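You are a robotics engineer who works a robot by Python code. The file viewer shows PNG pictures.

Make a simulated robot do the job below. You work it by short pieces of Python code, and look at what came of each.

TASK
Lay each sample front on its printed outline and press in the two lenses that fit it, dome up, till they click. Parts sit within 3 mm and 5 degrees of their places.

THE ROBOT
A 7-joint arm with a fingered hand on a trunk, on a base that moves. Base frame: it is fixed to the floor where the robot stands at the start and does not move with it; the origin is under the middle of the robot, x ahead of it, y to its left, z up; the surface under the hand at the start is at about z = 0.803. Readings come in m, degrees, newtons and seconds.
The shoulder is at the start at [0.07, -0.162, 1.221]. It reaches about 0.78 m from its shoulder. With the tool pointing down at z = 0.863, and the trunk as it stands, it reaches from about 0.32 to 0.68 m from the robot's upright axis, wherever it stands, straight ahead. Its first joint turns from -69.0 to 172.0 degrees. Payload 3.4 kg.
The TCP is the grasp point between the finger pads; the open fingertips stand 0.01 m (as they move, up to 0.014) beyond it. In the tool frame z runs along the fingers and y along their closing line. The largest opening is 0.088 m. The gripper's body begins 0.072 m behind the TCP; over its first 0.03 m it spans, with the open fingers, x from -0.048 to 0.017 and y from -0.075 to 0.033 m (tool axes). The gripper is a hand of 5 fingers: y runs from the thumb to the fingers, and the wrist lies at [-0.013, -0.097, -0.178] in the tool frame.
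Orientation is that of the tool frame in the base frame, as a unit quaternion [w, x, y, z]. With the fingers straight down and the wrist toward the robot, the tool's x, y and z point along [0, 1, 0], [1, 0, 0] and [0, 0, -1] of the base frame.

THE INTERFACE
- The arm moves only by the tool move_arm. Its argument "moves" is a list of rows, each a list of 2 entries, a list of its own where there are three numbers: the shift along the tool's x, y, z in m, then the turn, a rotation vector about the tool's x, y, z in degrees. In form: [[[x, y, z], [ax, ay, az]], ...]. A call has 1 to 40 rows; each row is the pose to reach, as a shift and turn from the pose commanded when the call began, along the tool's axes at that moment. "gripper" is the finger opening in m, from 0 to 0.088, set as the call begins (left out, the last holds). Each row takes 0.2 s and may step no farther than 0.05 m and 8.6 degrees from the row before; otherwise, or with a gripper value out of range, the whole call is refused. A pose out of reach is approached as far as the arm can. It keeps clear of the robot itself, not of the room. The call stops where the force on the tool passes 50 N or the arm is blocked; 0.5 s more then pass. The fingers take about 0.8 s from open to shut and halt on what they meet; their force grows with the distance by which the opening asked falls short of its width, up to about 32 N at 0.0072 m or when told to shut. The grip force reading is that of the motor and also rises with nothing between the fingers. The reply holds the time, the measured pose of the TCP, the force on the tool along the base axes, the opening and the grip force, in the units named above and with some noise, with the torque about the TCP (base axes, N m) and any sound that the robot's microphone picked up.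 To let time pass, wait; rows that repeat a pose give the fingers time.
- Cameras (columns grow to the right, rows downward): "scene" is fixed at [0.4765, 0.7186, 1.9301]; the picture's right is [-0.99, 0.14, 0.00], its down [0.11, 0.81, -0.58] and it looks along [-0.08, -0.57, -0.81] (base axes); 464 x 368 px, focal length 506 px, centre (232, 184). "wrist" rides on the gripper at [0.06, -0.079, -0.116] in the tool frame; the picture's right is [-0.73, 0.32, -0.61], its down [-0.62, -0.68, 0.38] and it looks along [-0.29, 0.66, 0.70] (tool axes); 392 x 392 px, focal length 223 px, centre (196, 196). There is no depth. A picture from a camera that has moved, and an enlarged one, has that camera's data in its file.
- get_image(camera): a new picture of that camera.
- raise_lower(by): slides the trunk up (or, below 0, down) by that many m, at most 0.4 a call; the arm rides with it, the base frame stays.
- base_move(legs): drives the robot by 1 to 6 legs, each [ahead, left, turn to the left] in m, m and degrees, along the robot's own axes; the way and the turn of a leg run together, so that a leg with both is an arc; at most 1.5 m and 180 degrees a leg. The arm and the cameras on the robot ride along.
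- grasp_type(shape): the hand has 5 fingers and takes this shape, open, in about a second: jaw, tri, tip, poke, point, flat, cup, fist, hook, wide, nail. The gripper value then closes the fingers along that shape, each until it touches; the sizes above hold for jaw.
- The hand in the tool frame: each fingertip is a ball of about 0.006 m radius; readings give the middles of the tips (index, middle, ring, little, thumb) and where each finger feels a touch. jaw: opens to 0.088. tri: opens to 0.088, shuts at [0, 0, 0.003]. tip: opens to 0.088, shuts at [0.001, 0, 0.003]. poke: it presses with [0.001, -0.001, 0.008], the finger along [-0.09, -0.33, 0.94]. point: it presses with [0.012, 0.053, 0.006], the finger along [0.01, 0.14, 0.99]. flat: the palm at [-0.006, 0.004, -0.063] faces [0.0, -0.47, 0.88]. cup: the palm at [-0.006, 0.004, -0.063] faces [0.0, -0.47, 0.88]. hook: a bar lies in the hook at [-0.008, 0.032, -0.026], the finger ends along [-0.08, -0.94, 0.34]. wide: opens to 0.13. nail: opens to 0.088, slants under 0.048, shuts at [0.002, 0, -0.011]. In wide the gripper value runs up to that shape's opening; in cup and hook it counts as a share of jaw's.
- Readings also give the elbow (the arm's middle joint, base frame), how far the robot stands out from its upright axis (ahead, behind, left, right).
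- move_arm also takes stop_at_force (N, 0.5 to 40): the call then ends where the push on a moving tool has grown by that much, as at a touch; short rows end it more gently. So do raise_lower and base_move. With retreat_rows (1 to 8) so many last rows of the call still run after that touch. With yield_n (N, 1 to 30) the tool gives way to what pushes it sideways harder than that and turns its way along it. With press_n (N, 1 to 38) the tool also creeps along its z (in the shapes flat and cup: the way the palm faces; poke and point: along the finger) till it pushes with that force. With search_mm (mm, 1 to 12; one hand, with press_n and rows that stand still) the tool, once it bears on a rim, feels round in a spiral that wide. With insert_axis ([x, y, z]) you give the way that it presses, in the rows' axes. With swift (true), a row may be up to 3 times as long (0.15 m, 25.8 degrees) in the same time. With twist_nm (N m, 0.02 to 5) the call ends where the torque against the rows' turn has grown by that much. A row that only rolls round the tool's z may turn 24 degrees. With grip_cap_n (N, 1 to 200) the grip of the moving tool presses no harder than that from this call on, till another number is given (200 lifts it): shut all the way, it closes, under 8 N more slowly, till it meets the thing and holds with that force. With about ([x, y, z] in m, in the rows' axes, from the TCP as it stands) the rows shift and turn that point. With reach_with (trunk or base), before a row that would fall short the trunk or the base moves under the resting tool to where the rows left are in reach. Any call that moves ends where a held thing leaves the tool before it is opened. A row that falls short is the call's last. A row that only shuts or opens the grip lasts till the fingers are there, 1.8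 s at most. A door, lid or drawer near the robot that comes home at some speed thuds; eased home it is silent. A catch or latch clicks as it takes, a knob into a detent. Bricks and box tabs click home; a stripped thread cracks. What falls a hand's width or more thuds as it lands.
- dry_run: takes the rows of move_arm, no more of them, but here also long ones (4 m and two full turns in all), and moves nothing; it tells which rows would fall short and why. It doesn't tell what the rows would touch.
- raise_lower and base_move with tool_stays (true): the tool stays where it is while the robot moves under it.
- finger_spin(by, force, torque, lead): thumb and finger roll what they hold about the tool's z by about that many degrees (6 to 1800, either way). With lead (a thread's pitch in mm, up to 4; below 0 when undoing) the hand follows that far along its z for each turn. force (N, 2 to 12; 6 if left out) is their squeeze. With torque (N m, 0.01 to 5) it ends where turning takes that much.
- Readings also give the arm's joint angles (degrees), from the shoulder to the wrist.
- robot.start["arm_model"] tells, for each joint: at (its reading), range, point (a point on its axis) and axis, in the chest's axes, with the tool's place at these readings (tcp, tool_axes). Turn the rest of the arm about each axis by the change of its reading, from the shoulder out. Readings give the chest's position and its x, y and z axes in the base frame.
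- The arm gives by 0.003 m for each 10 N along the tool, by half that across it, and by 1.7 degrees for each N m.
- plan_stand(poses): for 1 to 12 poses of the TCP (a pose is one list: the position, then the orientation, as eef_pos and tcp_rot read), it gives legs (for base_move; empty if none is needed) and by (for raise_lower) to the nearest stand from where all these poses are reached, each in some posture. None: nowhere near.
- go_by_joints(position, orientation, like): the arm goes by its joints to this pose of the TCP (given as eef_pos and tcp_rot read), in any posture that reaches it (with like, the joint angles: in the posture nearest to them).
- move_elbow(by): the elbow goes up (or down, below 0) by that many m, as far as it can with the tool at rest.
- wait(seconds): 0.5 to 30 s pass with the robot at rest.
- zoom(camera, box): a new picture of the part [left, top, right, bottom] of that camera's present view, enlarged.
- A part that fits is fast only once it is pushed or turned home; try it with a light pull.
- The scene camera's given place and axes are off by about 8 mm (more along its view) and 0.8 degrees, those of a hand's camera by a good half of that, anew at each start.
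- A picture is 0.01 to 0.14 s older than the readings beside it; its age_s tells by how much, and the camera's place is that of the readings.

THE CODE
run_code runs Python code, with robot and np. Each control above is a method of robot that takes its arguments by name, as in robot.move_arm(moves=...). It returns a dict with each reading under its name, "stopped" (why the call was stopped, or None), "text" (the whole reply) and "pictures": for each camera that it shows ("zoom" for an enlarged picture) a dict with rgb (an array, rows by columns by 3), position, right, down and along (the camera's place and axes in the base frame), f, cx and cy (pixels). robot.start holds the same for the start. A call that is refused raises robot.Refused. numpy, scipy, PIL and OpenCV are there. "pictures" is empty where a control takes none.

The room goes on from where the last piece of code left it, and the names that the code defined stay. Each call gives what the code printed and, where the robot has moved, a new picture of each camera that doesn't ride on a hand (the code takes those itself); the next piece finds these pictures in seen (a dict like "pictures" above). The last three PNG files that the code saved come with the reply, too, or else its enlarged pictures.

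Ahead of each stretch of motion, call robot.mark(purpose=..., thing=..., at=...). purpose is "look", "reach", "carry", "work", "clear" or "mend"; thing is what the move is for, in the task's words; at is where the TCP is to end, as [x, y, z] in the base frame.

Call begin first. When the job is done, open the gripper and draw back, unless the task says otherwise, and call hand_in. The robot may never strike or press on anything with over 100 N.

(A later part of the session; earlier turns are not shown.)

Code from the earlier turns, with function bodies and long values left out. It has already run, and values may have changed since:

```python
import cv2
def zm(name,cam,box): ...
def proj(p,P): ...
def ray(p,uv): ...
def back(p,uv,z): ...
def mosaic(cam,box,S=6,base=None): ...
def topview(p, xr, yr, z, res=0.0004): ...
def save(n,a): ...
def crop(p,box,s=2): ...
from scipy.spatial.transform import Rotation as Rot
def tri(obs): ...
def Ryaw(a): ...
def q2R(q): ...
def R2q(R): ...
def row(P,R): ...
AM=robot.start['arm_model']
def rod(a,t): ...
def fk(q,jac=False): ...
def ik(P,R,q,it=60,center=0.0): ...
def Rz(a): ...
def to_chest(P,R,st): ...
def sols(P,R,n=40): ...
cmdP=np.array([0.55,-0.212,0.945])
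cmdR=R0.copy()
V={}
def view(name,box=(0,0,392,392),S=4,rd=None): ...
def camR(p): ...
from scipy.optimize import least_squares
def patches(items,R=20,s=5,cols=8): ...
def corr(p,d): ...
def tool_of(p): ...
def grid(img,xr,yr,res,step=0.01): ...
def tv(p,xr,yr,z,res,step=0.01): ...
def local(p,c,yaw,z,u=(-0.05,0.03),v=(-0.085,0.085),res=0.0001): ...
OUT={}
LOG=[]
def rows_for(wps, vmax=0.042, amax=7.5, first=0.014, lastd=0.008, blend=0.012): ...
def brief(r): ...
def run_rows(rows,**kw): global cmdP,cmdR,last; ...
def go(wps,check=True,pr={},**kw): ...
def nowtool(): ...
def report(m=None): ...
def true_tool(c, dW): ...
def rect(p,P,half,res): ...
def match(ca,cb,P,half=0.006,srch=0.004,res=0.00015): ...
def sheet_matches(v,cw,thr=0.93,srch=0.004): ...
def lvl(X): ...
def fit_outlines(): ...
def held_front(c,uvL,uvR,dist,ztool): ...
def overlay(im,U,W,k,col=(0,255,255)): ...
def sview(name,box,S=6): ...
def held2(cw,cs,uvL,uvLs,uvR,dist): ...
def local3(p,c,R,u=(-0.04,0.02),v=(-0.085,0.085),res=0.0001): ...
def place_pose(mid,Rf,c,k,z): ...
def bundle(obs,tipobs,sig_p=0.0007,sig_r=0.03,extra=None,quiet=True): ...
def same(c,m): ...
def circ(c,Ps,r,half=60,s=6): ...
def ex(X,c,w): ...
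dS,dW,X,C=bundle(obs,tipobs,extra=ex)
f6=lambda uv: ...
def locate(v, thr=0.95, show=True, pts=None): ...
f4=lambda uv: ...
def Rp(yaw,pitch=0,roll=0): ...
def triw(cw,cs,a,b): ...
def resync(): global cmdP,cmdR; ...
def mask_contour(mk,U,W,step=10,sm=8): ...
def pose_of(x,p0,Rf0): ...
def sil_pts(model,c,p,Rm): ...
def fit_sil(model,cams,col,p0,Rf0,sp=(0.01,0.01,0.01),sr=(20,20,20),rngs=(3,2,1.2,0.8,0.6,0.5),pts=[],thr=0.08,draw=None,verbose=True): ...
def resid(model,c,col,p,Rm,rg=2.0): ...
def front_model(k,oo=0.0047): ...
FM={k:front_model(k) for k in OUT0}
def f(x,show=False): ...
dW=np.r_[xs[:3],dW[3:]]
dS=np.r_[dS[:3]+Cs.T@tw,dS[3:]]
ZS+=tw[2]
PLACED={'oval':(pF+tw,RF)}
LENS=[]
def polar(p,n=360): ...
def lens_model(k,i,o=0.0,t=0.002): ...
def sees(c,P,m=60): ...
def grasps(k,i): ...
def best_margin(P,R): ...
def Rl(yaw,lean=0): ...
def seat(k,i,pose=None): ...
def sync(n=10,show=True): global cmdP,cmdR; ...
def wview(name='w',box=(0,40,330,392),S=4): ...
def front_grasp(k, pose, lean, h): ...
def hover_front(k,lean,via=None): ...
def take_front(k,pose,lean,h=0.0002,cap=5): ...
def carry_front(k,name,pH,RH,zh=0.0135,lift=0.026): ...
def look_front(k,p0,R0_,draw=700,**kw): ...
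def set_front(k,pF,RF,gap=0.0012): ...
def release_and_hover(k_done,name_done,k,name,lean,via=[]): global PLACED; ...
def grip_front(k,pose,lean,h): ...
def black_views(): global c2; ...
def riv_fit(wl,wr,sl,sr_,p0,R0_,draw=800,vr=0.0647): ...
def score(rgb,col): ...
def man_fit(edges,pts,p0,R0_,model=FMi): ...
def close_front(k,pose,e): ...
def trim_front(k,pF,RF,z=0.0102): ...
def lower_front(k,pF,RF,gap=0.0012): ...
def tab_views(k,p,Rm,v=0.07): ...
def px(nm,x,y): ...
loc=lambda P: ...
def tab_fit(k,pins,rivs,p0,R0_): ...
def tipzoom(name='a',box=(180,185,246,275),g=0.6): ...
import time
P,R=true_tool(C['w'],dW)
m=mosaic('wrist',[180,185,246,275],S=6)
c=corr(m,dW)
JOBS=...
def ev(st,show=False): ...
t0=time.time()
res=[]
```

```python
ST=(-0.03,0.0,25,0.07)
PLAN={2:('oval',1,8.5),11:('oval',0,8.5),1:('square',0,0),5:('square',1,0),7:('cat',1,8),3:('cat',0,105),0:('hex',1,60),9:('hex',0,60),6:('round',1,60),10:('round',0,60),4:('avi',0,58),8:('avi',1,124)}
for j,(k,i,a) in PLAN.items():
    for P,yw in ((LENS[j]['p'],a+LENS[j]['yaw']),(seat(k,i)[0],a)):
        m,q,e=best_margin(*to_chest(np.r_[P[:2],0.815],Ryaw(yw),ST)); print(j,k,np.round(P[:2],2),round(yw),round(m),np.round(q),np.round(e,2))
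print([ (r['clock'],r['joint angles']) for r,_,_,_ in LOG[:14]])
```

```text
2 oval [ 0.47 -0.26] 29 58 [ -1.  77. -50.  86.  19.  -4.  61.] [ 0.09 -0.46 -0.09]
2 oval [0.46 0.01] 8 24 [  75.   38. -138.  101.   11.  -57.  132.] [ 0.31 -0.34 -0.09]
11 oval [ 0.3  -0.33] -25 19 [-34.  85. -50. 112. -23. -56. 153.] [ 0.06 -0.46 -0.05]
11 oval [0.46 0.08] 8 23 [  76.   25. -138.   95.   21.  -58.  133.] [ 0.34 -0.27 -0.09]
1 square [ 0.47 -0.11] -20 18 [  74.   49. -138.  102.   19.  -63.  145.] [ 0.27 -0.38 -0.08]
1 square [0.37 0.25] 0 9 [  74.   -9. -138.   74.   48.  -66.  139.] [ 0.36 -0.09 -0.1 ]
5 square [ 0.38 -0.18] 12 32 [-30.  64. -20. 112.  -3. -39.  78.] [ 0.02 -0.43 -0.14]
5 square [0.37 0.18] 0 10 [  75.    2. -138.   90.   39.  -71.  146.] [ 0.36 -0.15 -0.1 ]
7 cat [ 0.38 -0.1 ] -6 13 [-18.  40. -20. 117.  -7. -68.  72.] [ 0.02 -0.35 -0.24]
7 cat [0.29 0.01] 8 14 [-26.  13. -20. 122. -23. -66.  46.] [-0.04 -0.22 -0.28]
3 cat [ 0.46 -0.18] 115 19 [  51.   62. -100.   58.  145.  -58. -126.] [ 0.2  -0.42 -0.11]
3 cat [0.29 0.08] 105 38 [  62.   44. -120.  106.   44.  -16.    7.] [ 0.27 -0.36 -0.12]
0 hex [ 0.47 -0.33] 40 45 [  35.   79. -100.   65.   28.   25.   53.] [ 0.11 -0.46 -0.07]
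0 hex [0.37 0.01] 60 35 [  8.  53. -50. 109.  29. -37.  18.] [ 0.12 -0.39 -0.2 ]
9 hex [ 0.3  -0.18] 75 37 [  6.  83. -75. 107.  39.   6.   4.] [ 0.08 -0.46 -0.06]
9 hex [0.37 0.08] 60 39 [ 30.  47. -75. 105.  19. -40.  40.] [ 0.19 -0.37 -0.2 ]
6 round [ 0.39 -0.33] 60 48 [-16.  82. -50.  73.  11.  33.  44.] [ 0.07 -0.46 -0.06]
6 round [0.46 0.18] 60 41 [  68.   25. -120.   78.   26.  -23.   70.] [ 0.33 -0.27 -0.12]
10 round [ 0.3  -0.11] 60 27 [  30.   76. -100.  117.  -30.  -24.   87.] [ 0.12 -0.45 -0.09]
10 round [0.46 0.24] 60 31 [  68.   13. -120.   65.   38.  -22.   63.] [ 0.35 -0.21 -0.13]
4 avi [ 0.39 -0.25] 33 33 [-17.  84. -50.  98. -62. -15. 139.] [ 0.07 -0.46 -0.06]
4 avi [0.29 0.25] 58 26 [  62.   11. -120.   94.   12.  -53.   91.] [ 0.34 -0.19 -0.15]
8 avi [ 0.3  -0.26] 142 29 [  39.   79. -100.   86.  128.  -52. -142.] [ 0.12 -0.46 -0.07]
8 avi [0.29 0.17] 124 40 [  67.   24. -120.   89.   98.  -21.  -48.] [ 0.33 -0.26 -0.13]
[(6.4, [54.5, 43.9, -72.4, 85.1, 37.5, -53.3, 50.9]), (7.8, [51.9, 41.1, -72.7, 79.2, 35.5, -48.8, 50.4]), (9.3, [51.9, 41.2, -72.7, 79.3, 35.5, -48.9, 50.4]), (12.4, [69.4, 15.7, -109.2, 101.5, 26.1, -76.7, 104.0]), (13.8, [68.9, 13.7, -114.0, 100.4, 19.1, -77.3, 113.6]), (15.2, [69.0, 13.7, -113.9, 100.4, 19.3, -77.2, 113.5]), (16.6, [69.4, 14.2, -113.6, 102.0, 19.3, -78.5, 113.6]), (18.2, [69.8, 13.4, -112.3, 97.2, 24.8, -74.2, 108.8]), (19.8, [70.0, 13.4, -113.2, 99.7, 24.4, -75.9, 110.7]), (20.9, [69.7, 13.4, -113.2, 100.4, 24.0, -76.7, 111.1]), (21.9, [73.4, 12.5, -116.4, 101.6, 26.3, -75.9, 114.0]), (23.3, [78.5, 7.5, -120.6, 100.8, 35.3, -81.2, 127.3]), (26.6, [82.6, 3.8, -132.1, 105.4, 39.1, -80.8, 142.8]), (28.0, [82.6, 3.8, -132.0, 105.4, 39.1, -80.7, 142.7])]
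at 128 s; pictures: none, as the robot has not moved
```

```python
robot.mark(purpose='clear',thing='brown (aviator) sample front',at=[float(cmdP[0]),float(cmdP[1]),float(cmdP[2]+0.07)])
run_rows([row(cmdP,cmdR)],gripper=0.033)
last=robot.raise_lower(by=0.07); brief(last)
k='avi'; uv=proj(corr(robot.start['pictures']['scene'],dS),np.r_[OUT[k][0],ZS]); sview('s2',(int(uv[0]-39),int(uv[1]-38),int(uv[0]+39),int(uv[1]+38))); save('a',V['s2']['rgb'])
if last['stopped'] is None and last['finger_gap']>0.03:
    robot.mark(purpose='reach',thing='oval lens',at=[0.467,-0.2555,0.809])
    last=robot.base_move(legs=[[0.001,0.055,-13.9]]); brief(last); print(last['robot x, y, heading'],last['chest position'],last['elbow'])
    sync()
```

```text
clock 129.6 | eef_pos [0.3073, 0.2148, 0.8063] | ft_force [-0.6, 1.0, 0.4] | finger_gap 0.0338 | gripper_force 0.1 | joint [6.8, 14.6, -36.0, 111.4, -164.2, 66.9, 172.4] | tips [0.001, 0.0226, -0.0105] [0.0007, -0.0244, -0.011] | stopped None
   >> mean force: [0.08, 0.02, 0.06]
   >> joints allow a turn about the tool's z of: [0.0, -320.0]
clock 131.0 | eef_pos [0.3061, 0.2155, 0.8777] | ft_force [0.7, -0.7, 0.3] | finger_gap 0.0332 | gripper_force 0.1 | joint [7.0, 14.9, -36.3, 111.6, -164.1, 67.0, 172.9] | tips [0.001, 0.0226, -0.0105] [0.0021, -0.0225, -0.0112] | stopped None
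clock 132.6 | eef_pos [0.3339, 0.178, 0.8769] | ft_force [-0.6, -0.1, -0.7] | finger_gap 0.0332 | gripper_force 0.0 | joint [7.0, 14.9, -36.3, 111.7, -164.1, 67.0, 172.9] | tips [0.001, 0.0226, -0.0105] [0.0021, -0.0225, -0.0112] | stopped None
[-0.03, -0.0013, 24.6] [-0.0281, -0.0036, 1.2926] [0.1854, -0.1516, 0.9966]
sync: change [ 29.1314 -35.7557  70.4881] [  0.3461   0.1367 -13.6937] reading-cmd [-1.5107 -0.2538  0.0623] rms 0.69
at 133 s; pictures: scene, a.png
```

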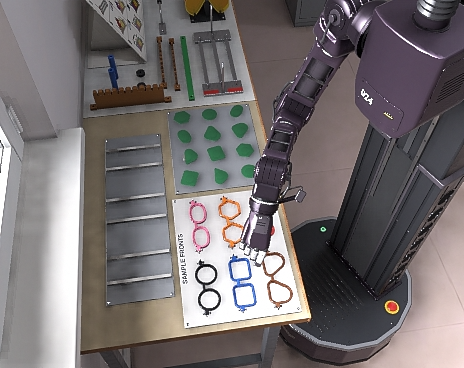

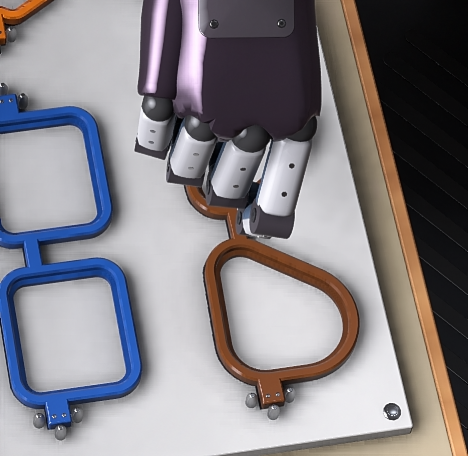

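```python
k='avi'; uv=proj(corr(robot.start['pictures']['scene'],dS),np.r_[OUT[k][0],ZS]); sview('s2',(int(uv[0]-39),int(uv[1]-38),int(uv[0]+39),int(uv[1]+38)))
PLACED[k]=fit_sil(FM[k],[C['s2']],k,np.r_[OUT[k][0],ZS+0.0068],Rz(OUT[k][1]),sp=(0.003,0.003,0.0001),sr=(0.1,0.1,2)); print((PLACED[k][0][:2]-OUT[k][0])*1e3)
wview(box=(0,0,392,392),S=3); save('a',V['w']['rgb'])
for k in ('avi','square'):
    p,Rm=fit_sil(FM[k],[C['w']],k,*PLACED[k],sp=(0.003,0.003,0.003),sr=(0.1,0.1,1)); print(k,'seen-known',(p-PLACED[k][0])*1e3)
ST=(-0.0281,-0.0036,24.6,0.0732)
q0=np.array(last['joint angles']); Pt=np.r_[LENS[2]['p'][:2],0.875]; Rt=Ryaw(28.6)
print(robot.dry_run(moves=[row(Pt,Rt)])['text'].split('\n')[0])
for like in ([-1,77,-50,86,19,-4,61],[-10,65,-25,88,10,-15,50]):
    o=ik(*to_chest(Pt,Rt,ST),np.array(like,float)); print(o)
```

```text
fit [0.3001 0.2127 0.8156] yaw,roll,pitch [ 0.23 -0.02  0.01] n [547] in 380 med 0.14 sd [0.04 0.06 0.1  0.07 0.09 0.05]
[-0.4893  0.427 ]
fit [0.301  0.2128 0.8158] yaw,roll,pitch [ 0.21  0.01 -0.  ] n [561] in 236 med 0.29 sd [0.06 0.07 0.14 0.08 0.09 0.05]
avi seen-known [0.9742 0.0928 0.1855]
fit [0.3836 0.2138 0.8146] yaw,roll,pitch [-0.33  0.12 -0.04] n [493] in 235 med 0.22 sd [0.15 0.11 0.2  0.09 0.09 0.09]
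square seen-known [ 1.4969  0.7268 -1.0201]
every row is in reach
(array([-63.3289,  16.2687, -57.4249,  87.2084,  73.574 ,  11.1029, -60.8939]), np.float64(2.4249623701067803e-05))
(array([-48.8383,  -7.3711, -40.0711,  87.2043,  63.309 ,  37.1775, -80.4661]), np.float64(0.00013551415711841286))
at 133 s; pictures: scene, a.png
```

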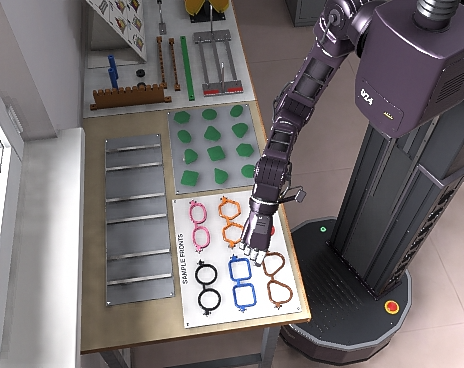

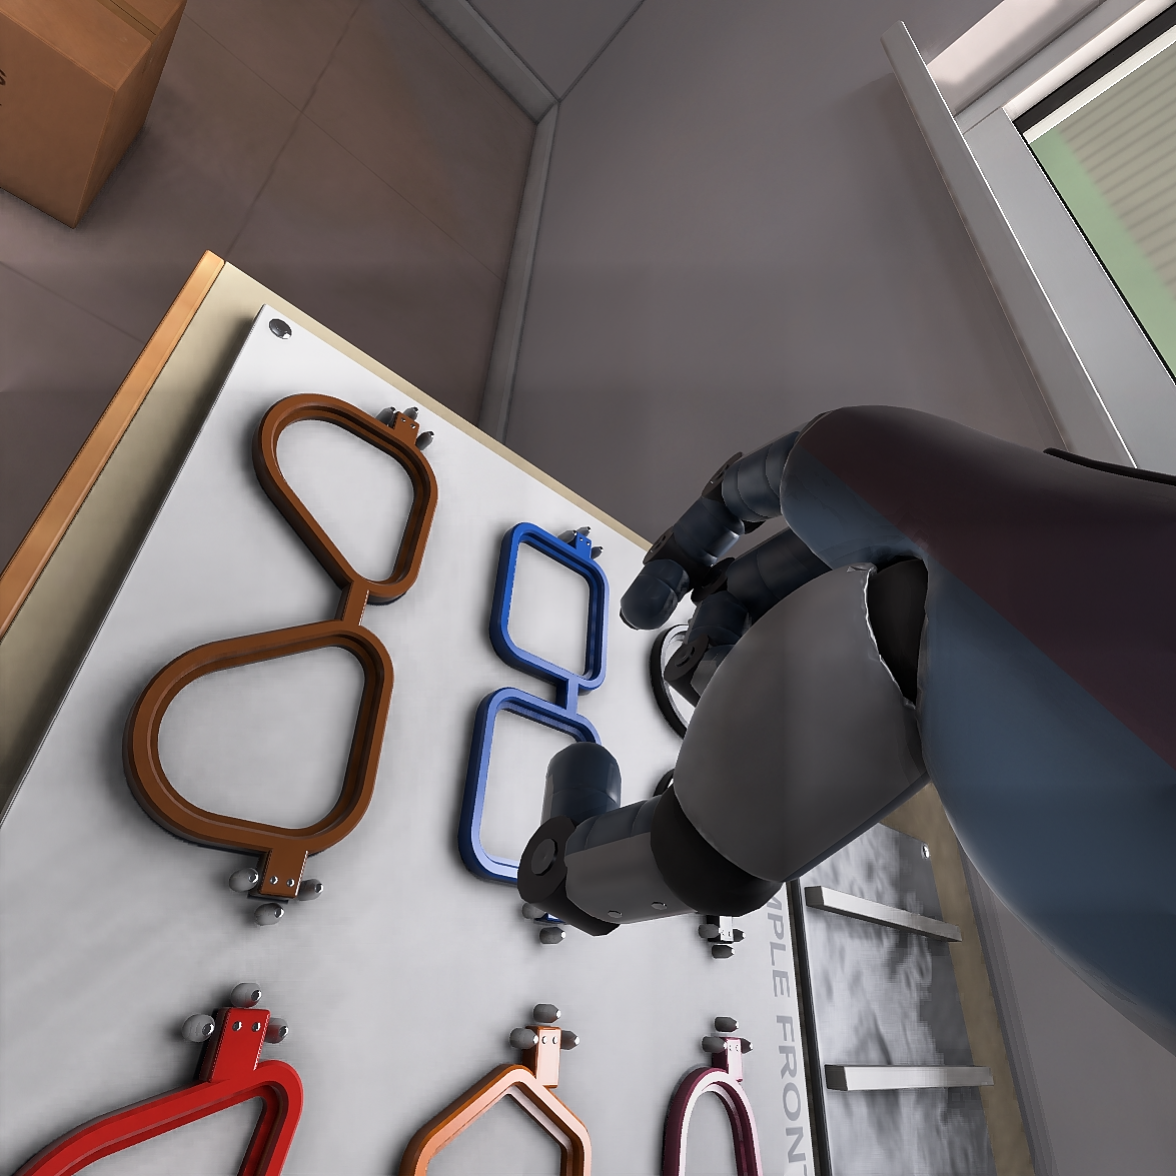

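```python
q0=np.array(AM['at']); qn=np.array(last['joint angles'])
def to_world(P): return Rz(ST[2])@P+np.array([ST[0],ST[1],1.2194+ST[3]])
print(to_world(fk(qn)[0]),last['eef_pos'])
Pt=np.r_[LENS[2]['p'][:2],0.875]; Rtg=Ryaw(28.6)
for like in ([-1,77,-50,86,19,-4,61],[-10,65,-25,88,10,-15,50],[0,70,-40,90,-30,-10,110]):
    q1,e=ik(*to_chest(Pt,Rtg,ST),np.array(like,float)); print(np.round(q1),e)
    for t in np.linspace(0,1,7):
        P_,R_,pt=fk(qn+(q1-qn)*t); print('   ',np.round(to_world(P_),3),'tool z',np.round(Rz(ST[2])@R_[:,2],2),'wrist',np.round(to_world(pt[5]),2),'elbow',np.round(to_world(pt[3]),2))
```

```text
[0.3349 0.1783 0.8767] [0.3339, 0.178, 0.8769]
[ -9.  87. -42.  97.  16.  -7.  69.] 9.679640169814928e-05
    [0.335 0.178 0.877] tool z [ 0.11  0.02 -0.99] wrist [0.3  0.08 1.05] elbow [ 0.18 -0.15  1.  ]
    [0.292 0.143 0.85 ] tool z [-0.07  0.15 -0.99] wrist [0.31 0.02 1.01] elbow [ 0.19 -0.22  1.01]
    [0.279 0.098 0.851] tool z [-0.23  0.29 -0.93] wrist [ 0.33 -0.05  0.99] elbow [ 0.2  -0.27  1.04]
    [0.306 0.046 0.862] tool z [-0.25  0.42 -0.87] wrist [ 0.34 -0.12  0.98] elbow [ 0.21 -0.32  1.09]
    [ 0.364 -0.025  0.865] tool z [-0.14  0.44 -0.88] wrist [ 0.35 -0.19  0.99] elbow [ 0.22 -0.36  1.14]
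    [ 0.428 -0.128  0.863] tool z [-0.01  0.29 -0.96] wrist [ 0.37 -0.25  1.01] elbow [ 0.23 -0.38  1.2 ]
    [ 0.467 -0.256  0.875] tool z [-0. -0. -1.] wrist [ 0.39 -0.31  1.05] elbow [ 0.24 -0.39  1.26]
[-21.  86. -29.  97.  25.  -7.  59.] 0.00018712059791456542
    [0.335 0.178 0.877] tool z [ 0.11  0.02 -0.99] wrist [0.3  0.08 1.05] elbow [ 0.18 -0.15  1.  ]
    [0.29  0.136 0.847] tool z [-0.09  0.16 -0.98] wrist [0.31 0.01 1.01] elbow [ 0.19 -0.22  1.01]
    [0.279 0.089 0.851] tool z [-0.23  0.33 -0.92] wrist [ 0.32 -0.06  0.98] elbow [ 0.19 -0.28  1.04]
    [0.311 0.034 0.864] tool z [-0.22  0.47 -0.86] wrist [ 0.33 -0.14  0.97] elbow [ 0.2  -0.33  1.08]
    [ 0.373 -0.041  0.868] tool z [-0.09  0.47 -0.88] wrist [ 0.35 -0.21  0.98] elbow [ 0.21 -0.37  1.14]
    [ 0.433 -0.143  0.866] tool z [ 0.03  0.3  -0.95] wrist [ 0.37 -0.27  1.01] elbow [ 0.22 -0.39  1.19]
    [ 0.467 -0.256  0.875] tool z [-0. -0. -1.] wrist [ 0.39 -0.31  1.05] elbow [ 0.24 -0.39  1.25]
[ 12.  88. -64.  97.   6.  -7.  80.] 0.0001010563219301423
    [0.335 0.178 0.877] tool z [ 0.11  0.02 -0.99] wrist [0.3  0.08 1.05] elbow [ 0.18 -0.15  1.  ]
    [0.294 0.155 0.856] tool z [-0.04  0.14 -0.99] wrist [0.31 0.03 1.02] elbow [ 0.21 -0.21  1.02]
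    [0.279 0.115 0.855] tool z [-0.2   0.25 -0.95] wrist [ 0.33 -0.02  1.  ] elbow [ 0.23 -0.26  1.05]
    [0.302 0.066 0.862] tool z [-0.26  0.36 -0.9 ] wrist [ 0.35 -0.09  0.99] elbow [ 0.24 -0.31  1.09]
    [ 0.358 -0.003  0.864] tool z [-0.19  0.39 -0.9 ] wrist [ 0.37 -0.16  0.99] elbow [ 0.25 -0.34  1.14]
    [ 0.425 -0.109  0.862] tool z [-0.05  0.28 -0.96] wrist [ 0.38 -0.24  1.01] elbow [ 0.25 -0.37  1.2 ]
    [ 0.467 -0.256  0.875] tool z [ 0.  0. -1.] wrist [ 0.39 -0.31  1.05] elbow [ 0.25 -0.39  1.26]
at 133 s; pictures: none, as the robot has not moved
```

```python
GR={('oval',8.5):(0,0,0.0344),('square',0):(0,0,0.0416),('hex',60):(0,0,0.0456),('round',60):(0,0,0.045),('cat',105):None}
def gparams(k,i,a):
    aa=(a+90)%180-90; sg=1 if abs(aa-a)<1 else -1
    g=min(grasps(k,i),key=lambda t:abs(t[0]-aa)); _,c,off,ends=g
    d=np.array([np.cos(np.radians(aa)),np.sin(np.radians(aa))]); t=np.array([-d[1],d[0]])
    return np.r_[d*(ends[0][0]+ends[1][0])/2+t*off,0],ends[0][0]-ends[1][0],[round(e[1]) for e in ends]
for j,(k,i,a) in PLAN.items(): print(j,k,i,a,gparams(k,i,a))
TM=np.array([0.0015,-0.0010,-0.0055])
def lens_grasp(j,pose,h):
    k,i,a=PLAN[j]; p,Rm=pose; yw=Rot.from_matrix(Rm).as_euler('ZXY',degrees=True)[0]; R=Ryaw(a+yw)
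    return p+Rz(yw)@gparams(k,i,a)[0]+[0,0,-0.0022+h]-R@TM,R
j=2; P,R=lens_grasp(j,(LENS[j]['p'],LENS[j]['R']),0.0); print(P)
robot.mark(purpose='reach',thing='oval lens',at=[float(v) for v in P])
last=robot.go_by_joints(position=[float(P[0]),float(P[1]),0.872],orientation=[float(v) for v in R2q(R)],like=[-9,87,-42,97,16,-7,69]); brief(last)
sync()
go([(P+[0,0,0.014],R)],gripper=0.046); report(); print(last['elbow'])
wview(); pL,RL=fit_sil(lens_model('oval',1,-0.0003,0.0022),[C['w']],'lens',LENS[j]['p'],LENS[j]['R'],sp=(0.003,0.003,0.001),sr=(0.3,0.3,5),draw=800); print('seen-known',(pL-LENS[j]['p'])*1e3)
save('a',V['w']['rgb'][400:1300,400:1200])
```

```text
2 oval 1 8.5 (array([-0., -0.,  0.]), np.float64(0.03439090661185251), [0, 0])
11 oval 0 8.5 (array([ 0.0001, -0.0005,  0.    ]), np.float64(0.03438001642051508), [0, 0])
1 square 0 0 (array([-0.,  0.,  0.]), np.float64(0.04160145358202152), [0, 0])
5 square 1 0 (array([-0.,  0.,  0.]), np.float64(0.0416231690825358), [0, 0])
7 cat 1 8 (array([-0.0027, -0.0009,  0.    ]), np.float64(0.035830309487116296), [0, 0])
3 cat 0 105 (array([-0.0025, -0.0041,  0.    ]), np.float64(0.04508399042855453), [0, 0])
0 hex 1 60 (array([0., 0., 0.]), np.float64(0.04561256396419404), [1, 1])
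9 hex 0 60 (array([0., 0., 0.]), np.float64(0.04555110374418553), [0, 0])
6 round 1 60 (array([-0., -0.,  0.]), np.float64(0.04458578145435495), [2, 1])
10 round 0 60 (array([-0., -0.,  0.]), np.float64(0.04460406822557064), [1, 1])
4 avi 0 58 (array([0.0033, 0.0015, 0.    ]), np.float64(0.04524064554981165), [1, 1])
8 avi 1 124 (array([ 0.0026, -0.002 ,  0.    ]), np.float64(0.045102059831856486), [0, 1])
[ 0.4686 -0.2564  0.8091]
clock 136.9 | eef_pos [0.4688, -0.2559, 0.8727] | ft_force [-0.5, 0.5, -0.5] | finger_gap 0.0332 | gripper_force 0.1 | joint [-7.2, 87.5, -44.7, 97.6, 7.1, -7.3, 78.3] | tips [0.001, 0.0226, -0.0105] [0.0021, -0.0225, -0.0112] | stopped None
sync: change [ 133.3317 -434.9758   -4.7738] [  1.0329   6.7203 -42.91  ] reading-cmd [0.0576 0.8221 0.6361] rms 0.72
clock 138.2 | eef_pos [0.4685, -0.2569, 0.8229] | ft_force [-0.2, -0.2, -0.3] | finger_gap 0.0459 | gripper_force 0.0 | joint [-1.0, 78.4, -50.7, 88.1, 9.7, -5.1, 70.2] | tips [-0.0005, 0.0284, -0.0106] [0.0002, -0.0299, -0.0116] | stopped None
   >> joints allow a turn about the tool's z of: [80.0, 0.0]
tool by camera - cmd (mm) [-0.9329  0.6463  0.7949] deg [ 0.4138 -0.2325  0.0601] | reading-cmd [-0.123 -0.528 -0.2  ] [ 0.2556 -0.0186  0.0946]
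[0.246, -0.382, 1.211]
fit [ 0.468  -0.2549  0.8166] yaw,roll,pitch [18.91 -0.15  0.4 ] n [147] in 113 med 0.07 sd [0.28 0.1  0.34 0.27 0.27 0.55]
seen-known [ 0.9457  0.576  -0.2318]
at 138 s; pictures: scene, fit.png, a.png
```

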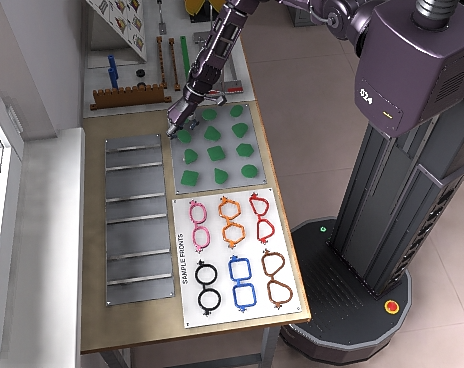

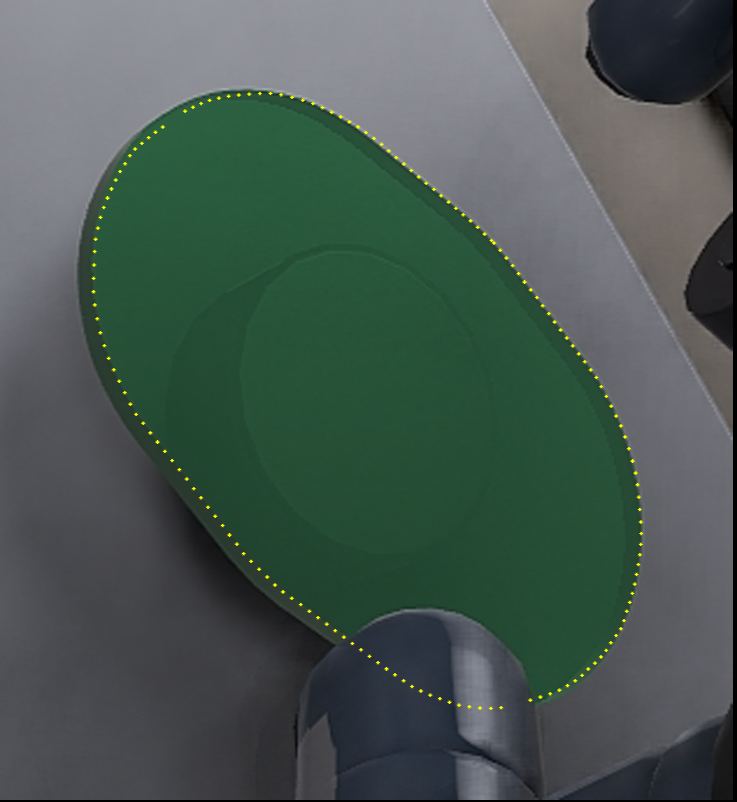

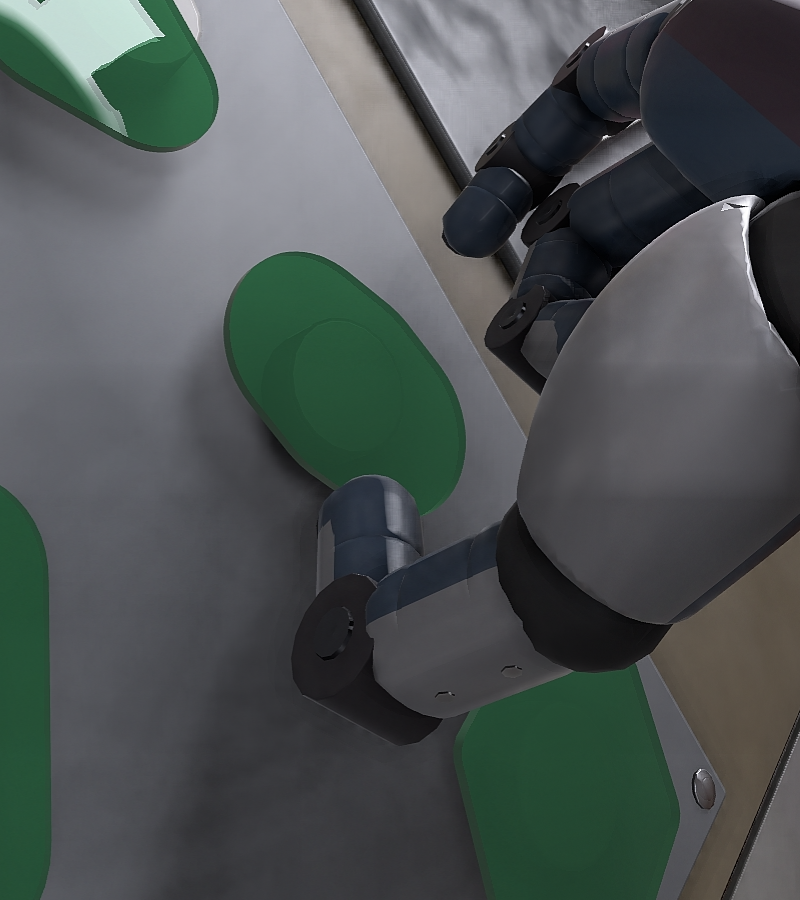

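```python
uv=proj(corr(robot.start['pictures']['scene'],dS),LENS[j]['p']); sview('s1',(int(uv[0]-20),int(uv[1]-20),int(uv[0]+20),int(uv[1]+20)))
for o in (-0.0006,-0.0003,0.0):
    pL,RL=fit_sil(lens_model('oval',1,o,0.0),[C['w']],'lens',LENS[j]['p'],LENS[j]['R'],sp=(0.003,0.003,0.003),sr=(0.3,0.3,5),draw=800,rngs=(3,2,1.2,0.8,0.6)); print(o,'seen-known',(pL-LENS[j]['p'])*1e3)
uv=proj(C['w'],pL)/4+[0,40]; m=mosaic('wrist',[int(uv[0]-36),int(uv[1]-38),int(uv[0]+36),int(uv[1]+38)],S=6)
save('a',cv2.resize((255*np.clip(m['rgb']/160.,0,1)**0.8).astype(np.uint8),None,fx=2,fy=2,interpolation=cv2.INTER_CUBIC)); save('b',cv2.resize(V['s1']['rgb'],None,fx=3,fy=3,interpolation=cv2.INTER_CUBIC))
```

```text
fit [ 0.464  -0.2544  0.8205] yaw,roll,pitch [20.45  0.18 -0.41] n [146] in 146 med 0.05 sd [0.21 0.05 0.26 0.24 0.26 0.49]
-0.0006 seen-known [-3.0442  1.0981  3.7419]
fit [ 0.4653 -0.2546  0.819 ] yaw,roll,pitch [20.32  0.1  -0.25] n [146] in 146 med 0.03 sd [0.2  0.05 0.26 0.24 0.25 0.47]
-0.0003 seen-known [-1.8011  0.9438  2.2219]
fit [ 0.4665 -0.2547  0.8175] yaw,roll,pitch [20.21  0.   -0.06] n [146] in 146 med 0.03 sd [0.2  0.05 0.26 0.23 0.25 0.48]
0.0 seen-known [-0.545   0.7974  0.6922]
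at 138 s; pictures: fit.png, a.png, b.png
```

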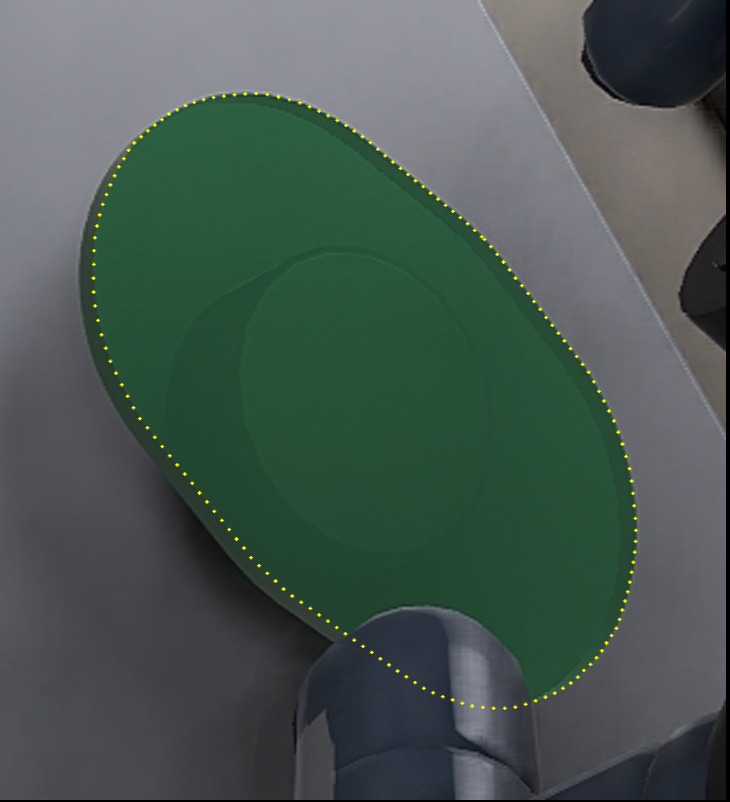

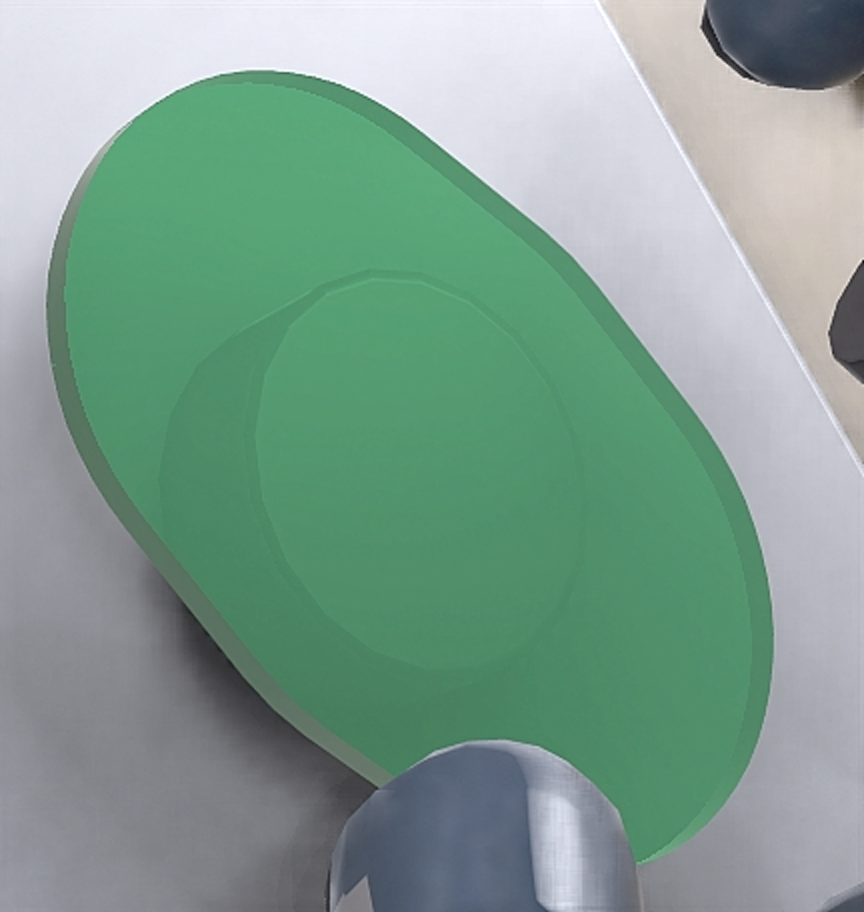

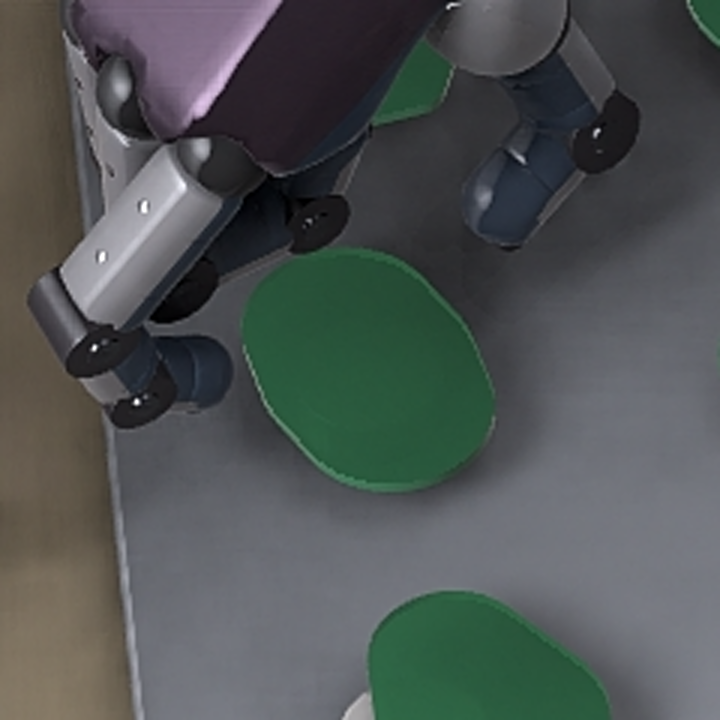

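```python
def multi_fit(c,items,free_o=False,o0=0.0,show=True):
    # items: (model(o)->model, colour, p, R); solves a common shift (seen - known) and, if wanted, a size offset
    x=np.zeros(4); S={col:score(c['rgb'],col) for _,col,_,_ in items}
    for rg in (2.5,1.5,0.8,0.6):
        data=[]
        for mf,col,p,Rm in items:
            md=mf(o0+x[3]); L,uv,n2,sc=sil_pts(md,c,p+x[:3],Rm); t=np.linspace(-1,1,81); ext=rg*sc+3; s=S[col]
            q=uv[:,None,:]+n2[:,None,:]*(t[None,:]*ext[:,None])[...,None]
            smp=lambda q:cv2.remap(s,(q[...,0]-0.5).astype(np.float32),(q[...,1]-0.5).astype(np.float32),cv2.INTER_LINEAR,borderValue=np.nan)
            d=np.nan_to_num(smp(q-n2[:,None,:]*1.5)-smp(q+n2[:,None,:]*1.5),nan=-1); jj=(d*(1-0.25*t**2)).argmax(1); i=np.arange(len(jj)); ok=(d[i,jj]>0.08)&(jj>3)&(jj<77)
            w=np.clip(d,0,None)*(abs(np.arange(81)[None]-jj[:,None])*ext[:,None]/40<2.0); tt=(w**2*t).sum(1)/np.maximum((w**2).sum(1),1e-9); e=uv+n2*(tt*ext)[:,None]
            N=np.c_[md[1],np.zeros(len(L))]
            data.append(((L-N*x[3])[ok]@Rm.T+p,N[ok]@Rm.T,e[ok],n2[ok],sc[ok]))
        Wd,N,e,n2,sc=[np.concatenate([d[i] for d in data]) for i in range(5)]; sig=max(0.15,rg*0.2)
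        f=lambda x:((proj(c,Wd+x[:3]+N*x[3])-e)*n2).sum(1)/sc/sig
        so=least_squares(lambda x:np.r_[(lambda r:np.sign(r)*np.sqrt(np.log1p(r**2))*0.35)(f(x)),x[:3]/0.003,x[3]/(0.001 if free_o else 1e-6)],x,x_scale=1e-3); x=so.x
    if show: print('multi: seen-known',np.round(x[:3]*1e3,2),'o %.2f'%((o0+x[3])*1e3),[len(d[0]) for d in data],'med %.2f'%np.median(abs(f(x)*sig)))
    return x
LM=lambda j:(lambda o:lens_model(LENS[j]['k'],LENS[j]['i'],o,0.0))
wview(box=(0,0,392,392),S=3)
x=multi_fit(C['w'],[(LM(jj),'lens',LENS[jj]['p'],LENS[jj]['R']) for jj in (0,2,3,4,5,1,7)],free_o=True)
for jj in (0,2,3,4,5,7):
    try:
        p,Rm=fit_sil(LM(jj)(x[3]),[C['w']],'lens',LENS[jj]['p']+x[:3],LENS[jj]['R'],sp=(0.003,0.003,0.00003),sr=(0.05,0.05,5),verbose=False); print(jj,(p-LENS[jj]['p'])*1e3,Rot.from_matrix(Rm).as_euler('ZXY',degrees=True)[0]-LENS[jj]['yaw'])
    except Exception as e: print(jj,e)
save('a',V['w']['rgb'])
```

```text
multi: seen-known [-0.91  0.94  1.  ] o -0.10 [126, 146, 146, 138, 39, 148, 0] med 0.08
0 [-0.9777  0.9935  0.995 ] -0.04329283562623232
2 [-0.8286  0.8422  0.9978] 0.35255765478007106
3 [-1.0938  1.1606  1.0003] -0.29861071315275467
4 [-0.8923  0.9162  0.9916] 0.1772118081020153
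5 [-0.913   0.8554  0.9977] -0.2738983677054705
7 [-0.9081  0.9419  0.9977] 0.0
at 138 s; pictures: a.png
```

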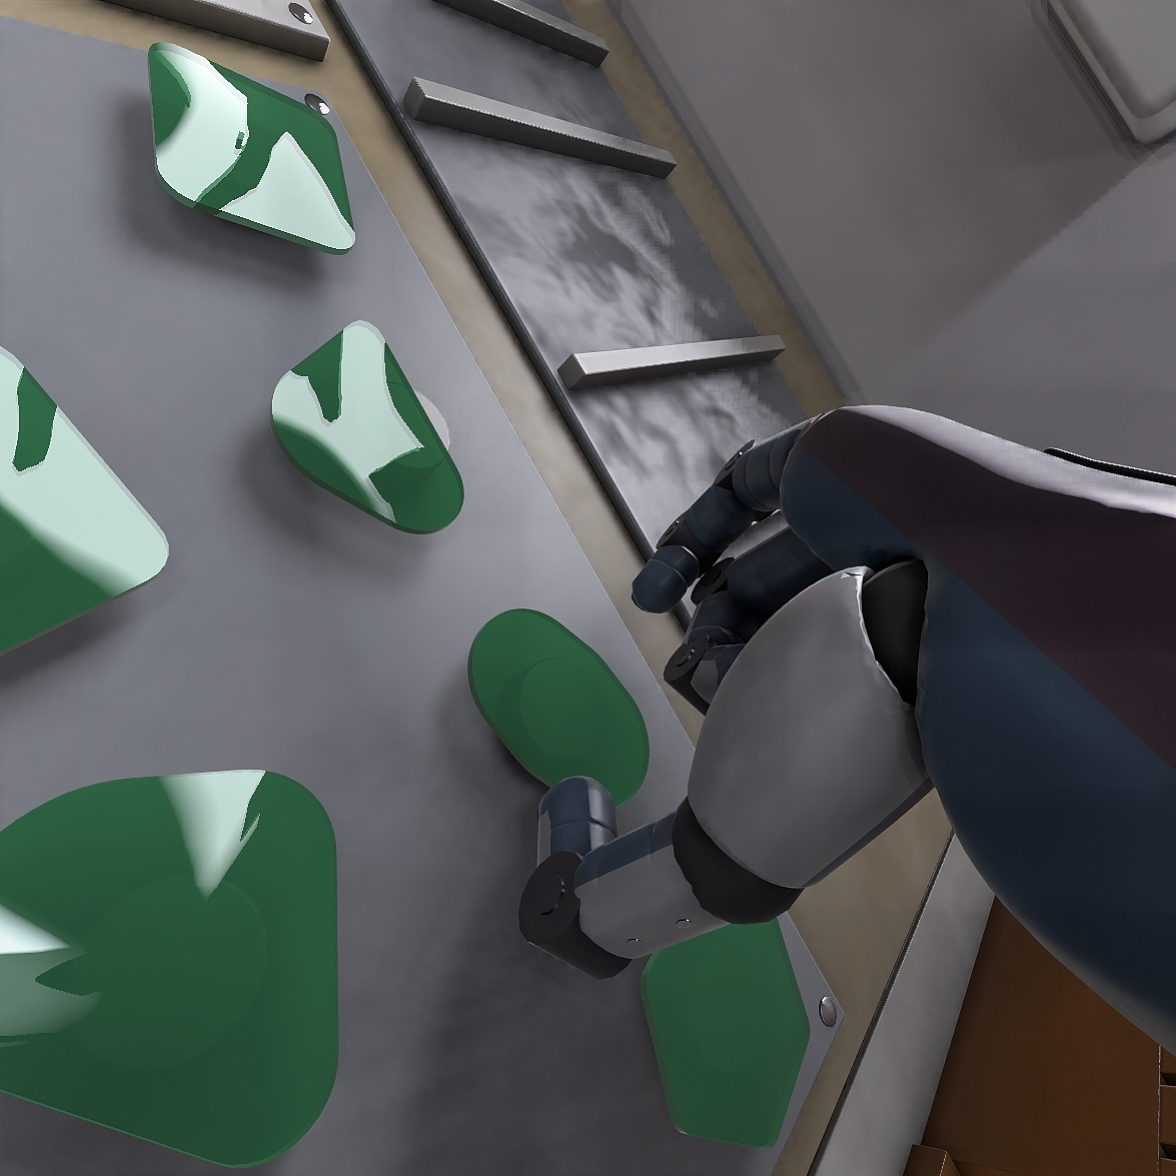

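```python
LO=-0.0001
def LMj(j): k,i,a=PLAN[j]; return lens_model(k,i,LO,0.0)
def see_lens(j,p0,R0_,flat=True,draw=700,new=True,cams=None,rngs=(3,2,1.2,0.8,0.6,0.5)):
    if new: wview(box=(60,110,280,330),S=5)
    return fit_sil(LMj(j),cams or [C['w']],'lens',p0,R0_,sp=(0.003,0.003,0.002),sr=(0.2,0.2,5) if flat else (6,6,6),draw=draw,rngs=rngs)
def down_to_lens(j,pose,h=-0.0005):
    Pg,Rg=lens_grasp(j,pose,h); P,R=true_tool(C['w'],dW)
    go([(cmdP+Pg-P,Rg@R.T@cmdR)],pr=dict(first=0.006,lastd=0.003))
    p,Rm=see_lens(j,*pose); P,R=true_tool(C['w'],dW); Pg,Rg=lens_grasp(j,(p,Rm),h)
    e=R.T@(P-Pg); print('tool - wanted (tool axes, mm)',e*1e3,'deg',Rot.from_matrix(Rg.T@R).as_rotvec(degrees=True)); return (p,Rm),e
pL,RL=see_lens(j,LENS[j]['p'],LENS[j]['R'],new=False)
pose,e=down_to_lens(j,(pL,RL))
tipzoom('a',box=(160,170,240,290))
```

```text
fit [ 0.4661 -0.2547  0.8179] yaw,roll,pitch [20.37  0.02 -0.07] n [146] in 146 med 0.03 sd [0.18 0.05 0.22 0.17 0.18 0.41]
clock 139.3 | eef_pos [0.4693, -0.2564, 0.8096] | ft_force [-0.5, 0.3, -0.4] | finger_gap 0.0459 | gripper_force 0.0 | joint [0.6, 76.1, -52.4, 85.5, 9.6, -4.8, 68.9] | tips [-0.0005, 0.0284, -0.0106] [0.0002, -0.0299, -0.0116] | stopped None
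   >> joints allow a turn about the tool's z of: [90.0, -100.0]
fit [ 0.466  -0.2544  0.8165] yaw,roll,pitch [20.24  0.02 -0.05] n [164] in 159 med 0.02 sd [0.18 0.05 0.2  0.17 0.17 0.39]
tool - wanted (tool axes, mm) [-0.0706 -0.1604 -0.6693] deg [ 0.084  -0.1069  0.1415]
at 139 s; pictures: scene, fit.png, a.png
```

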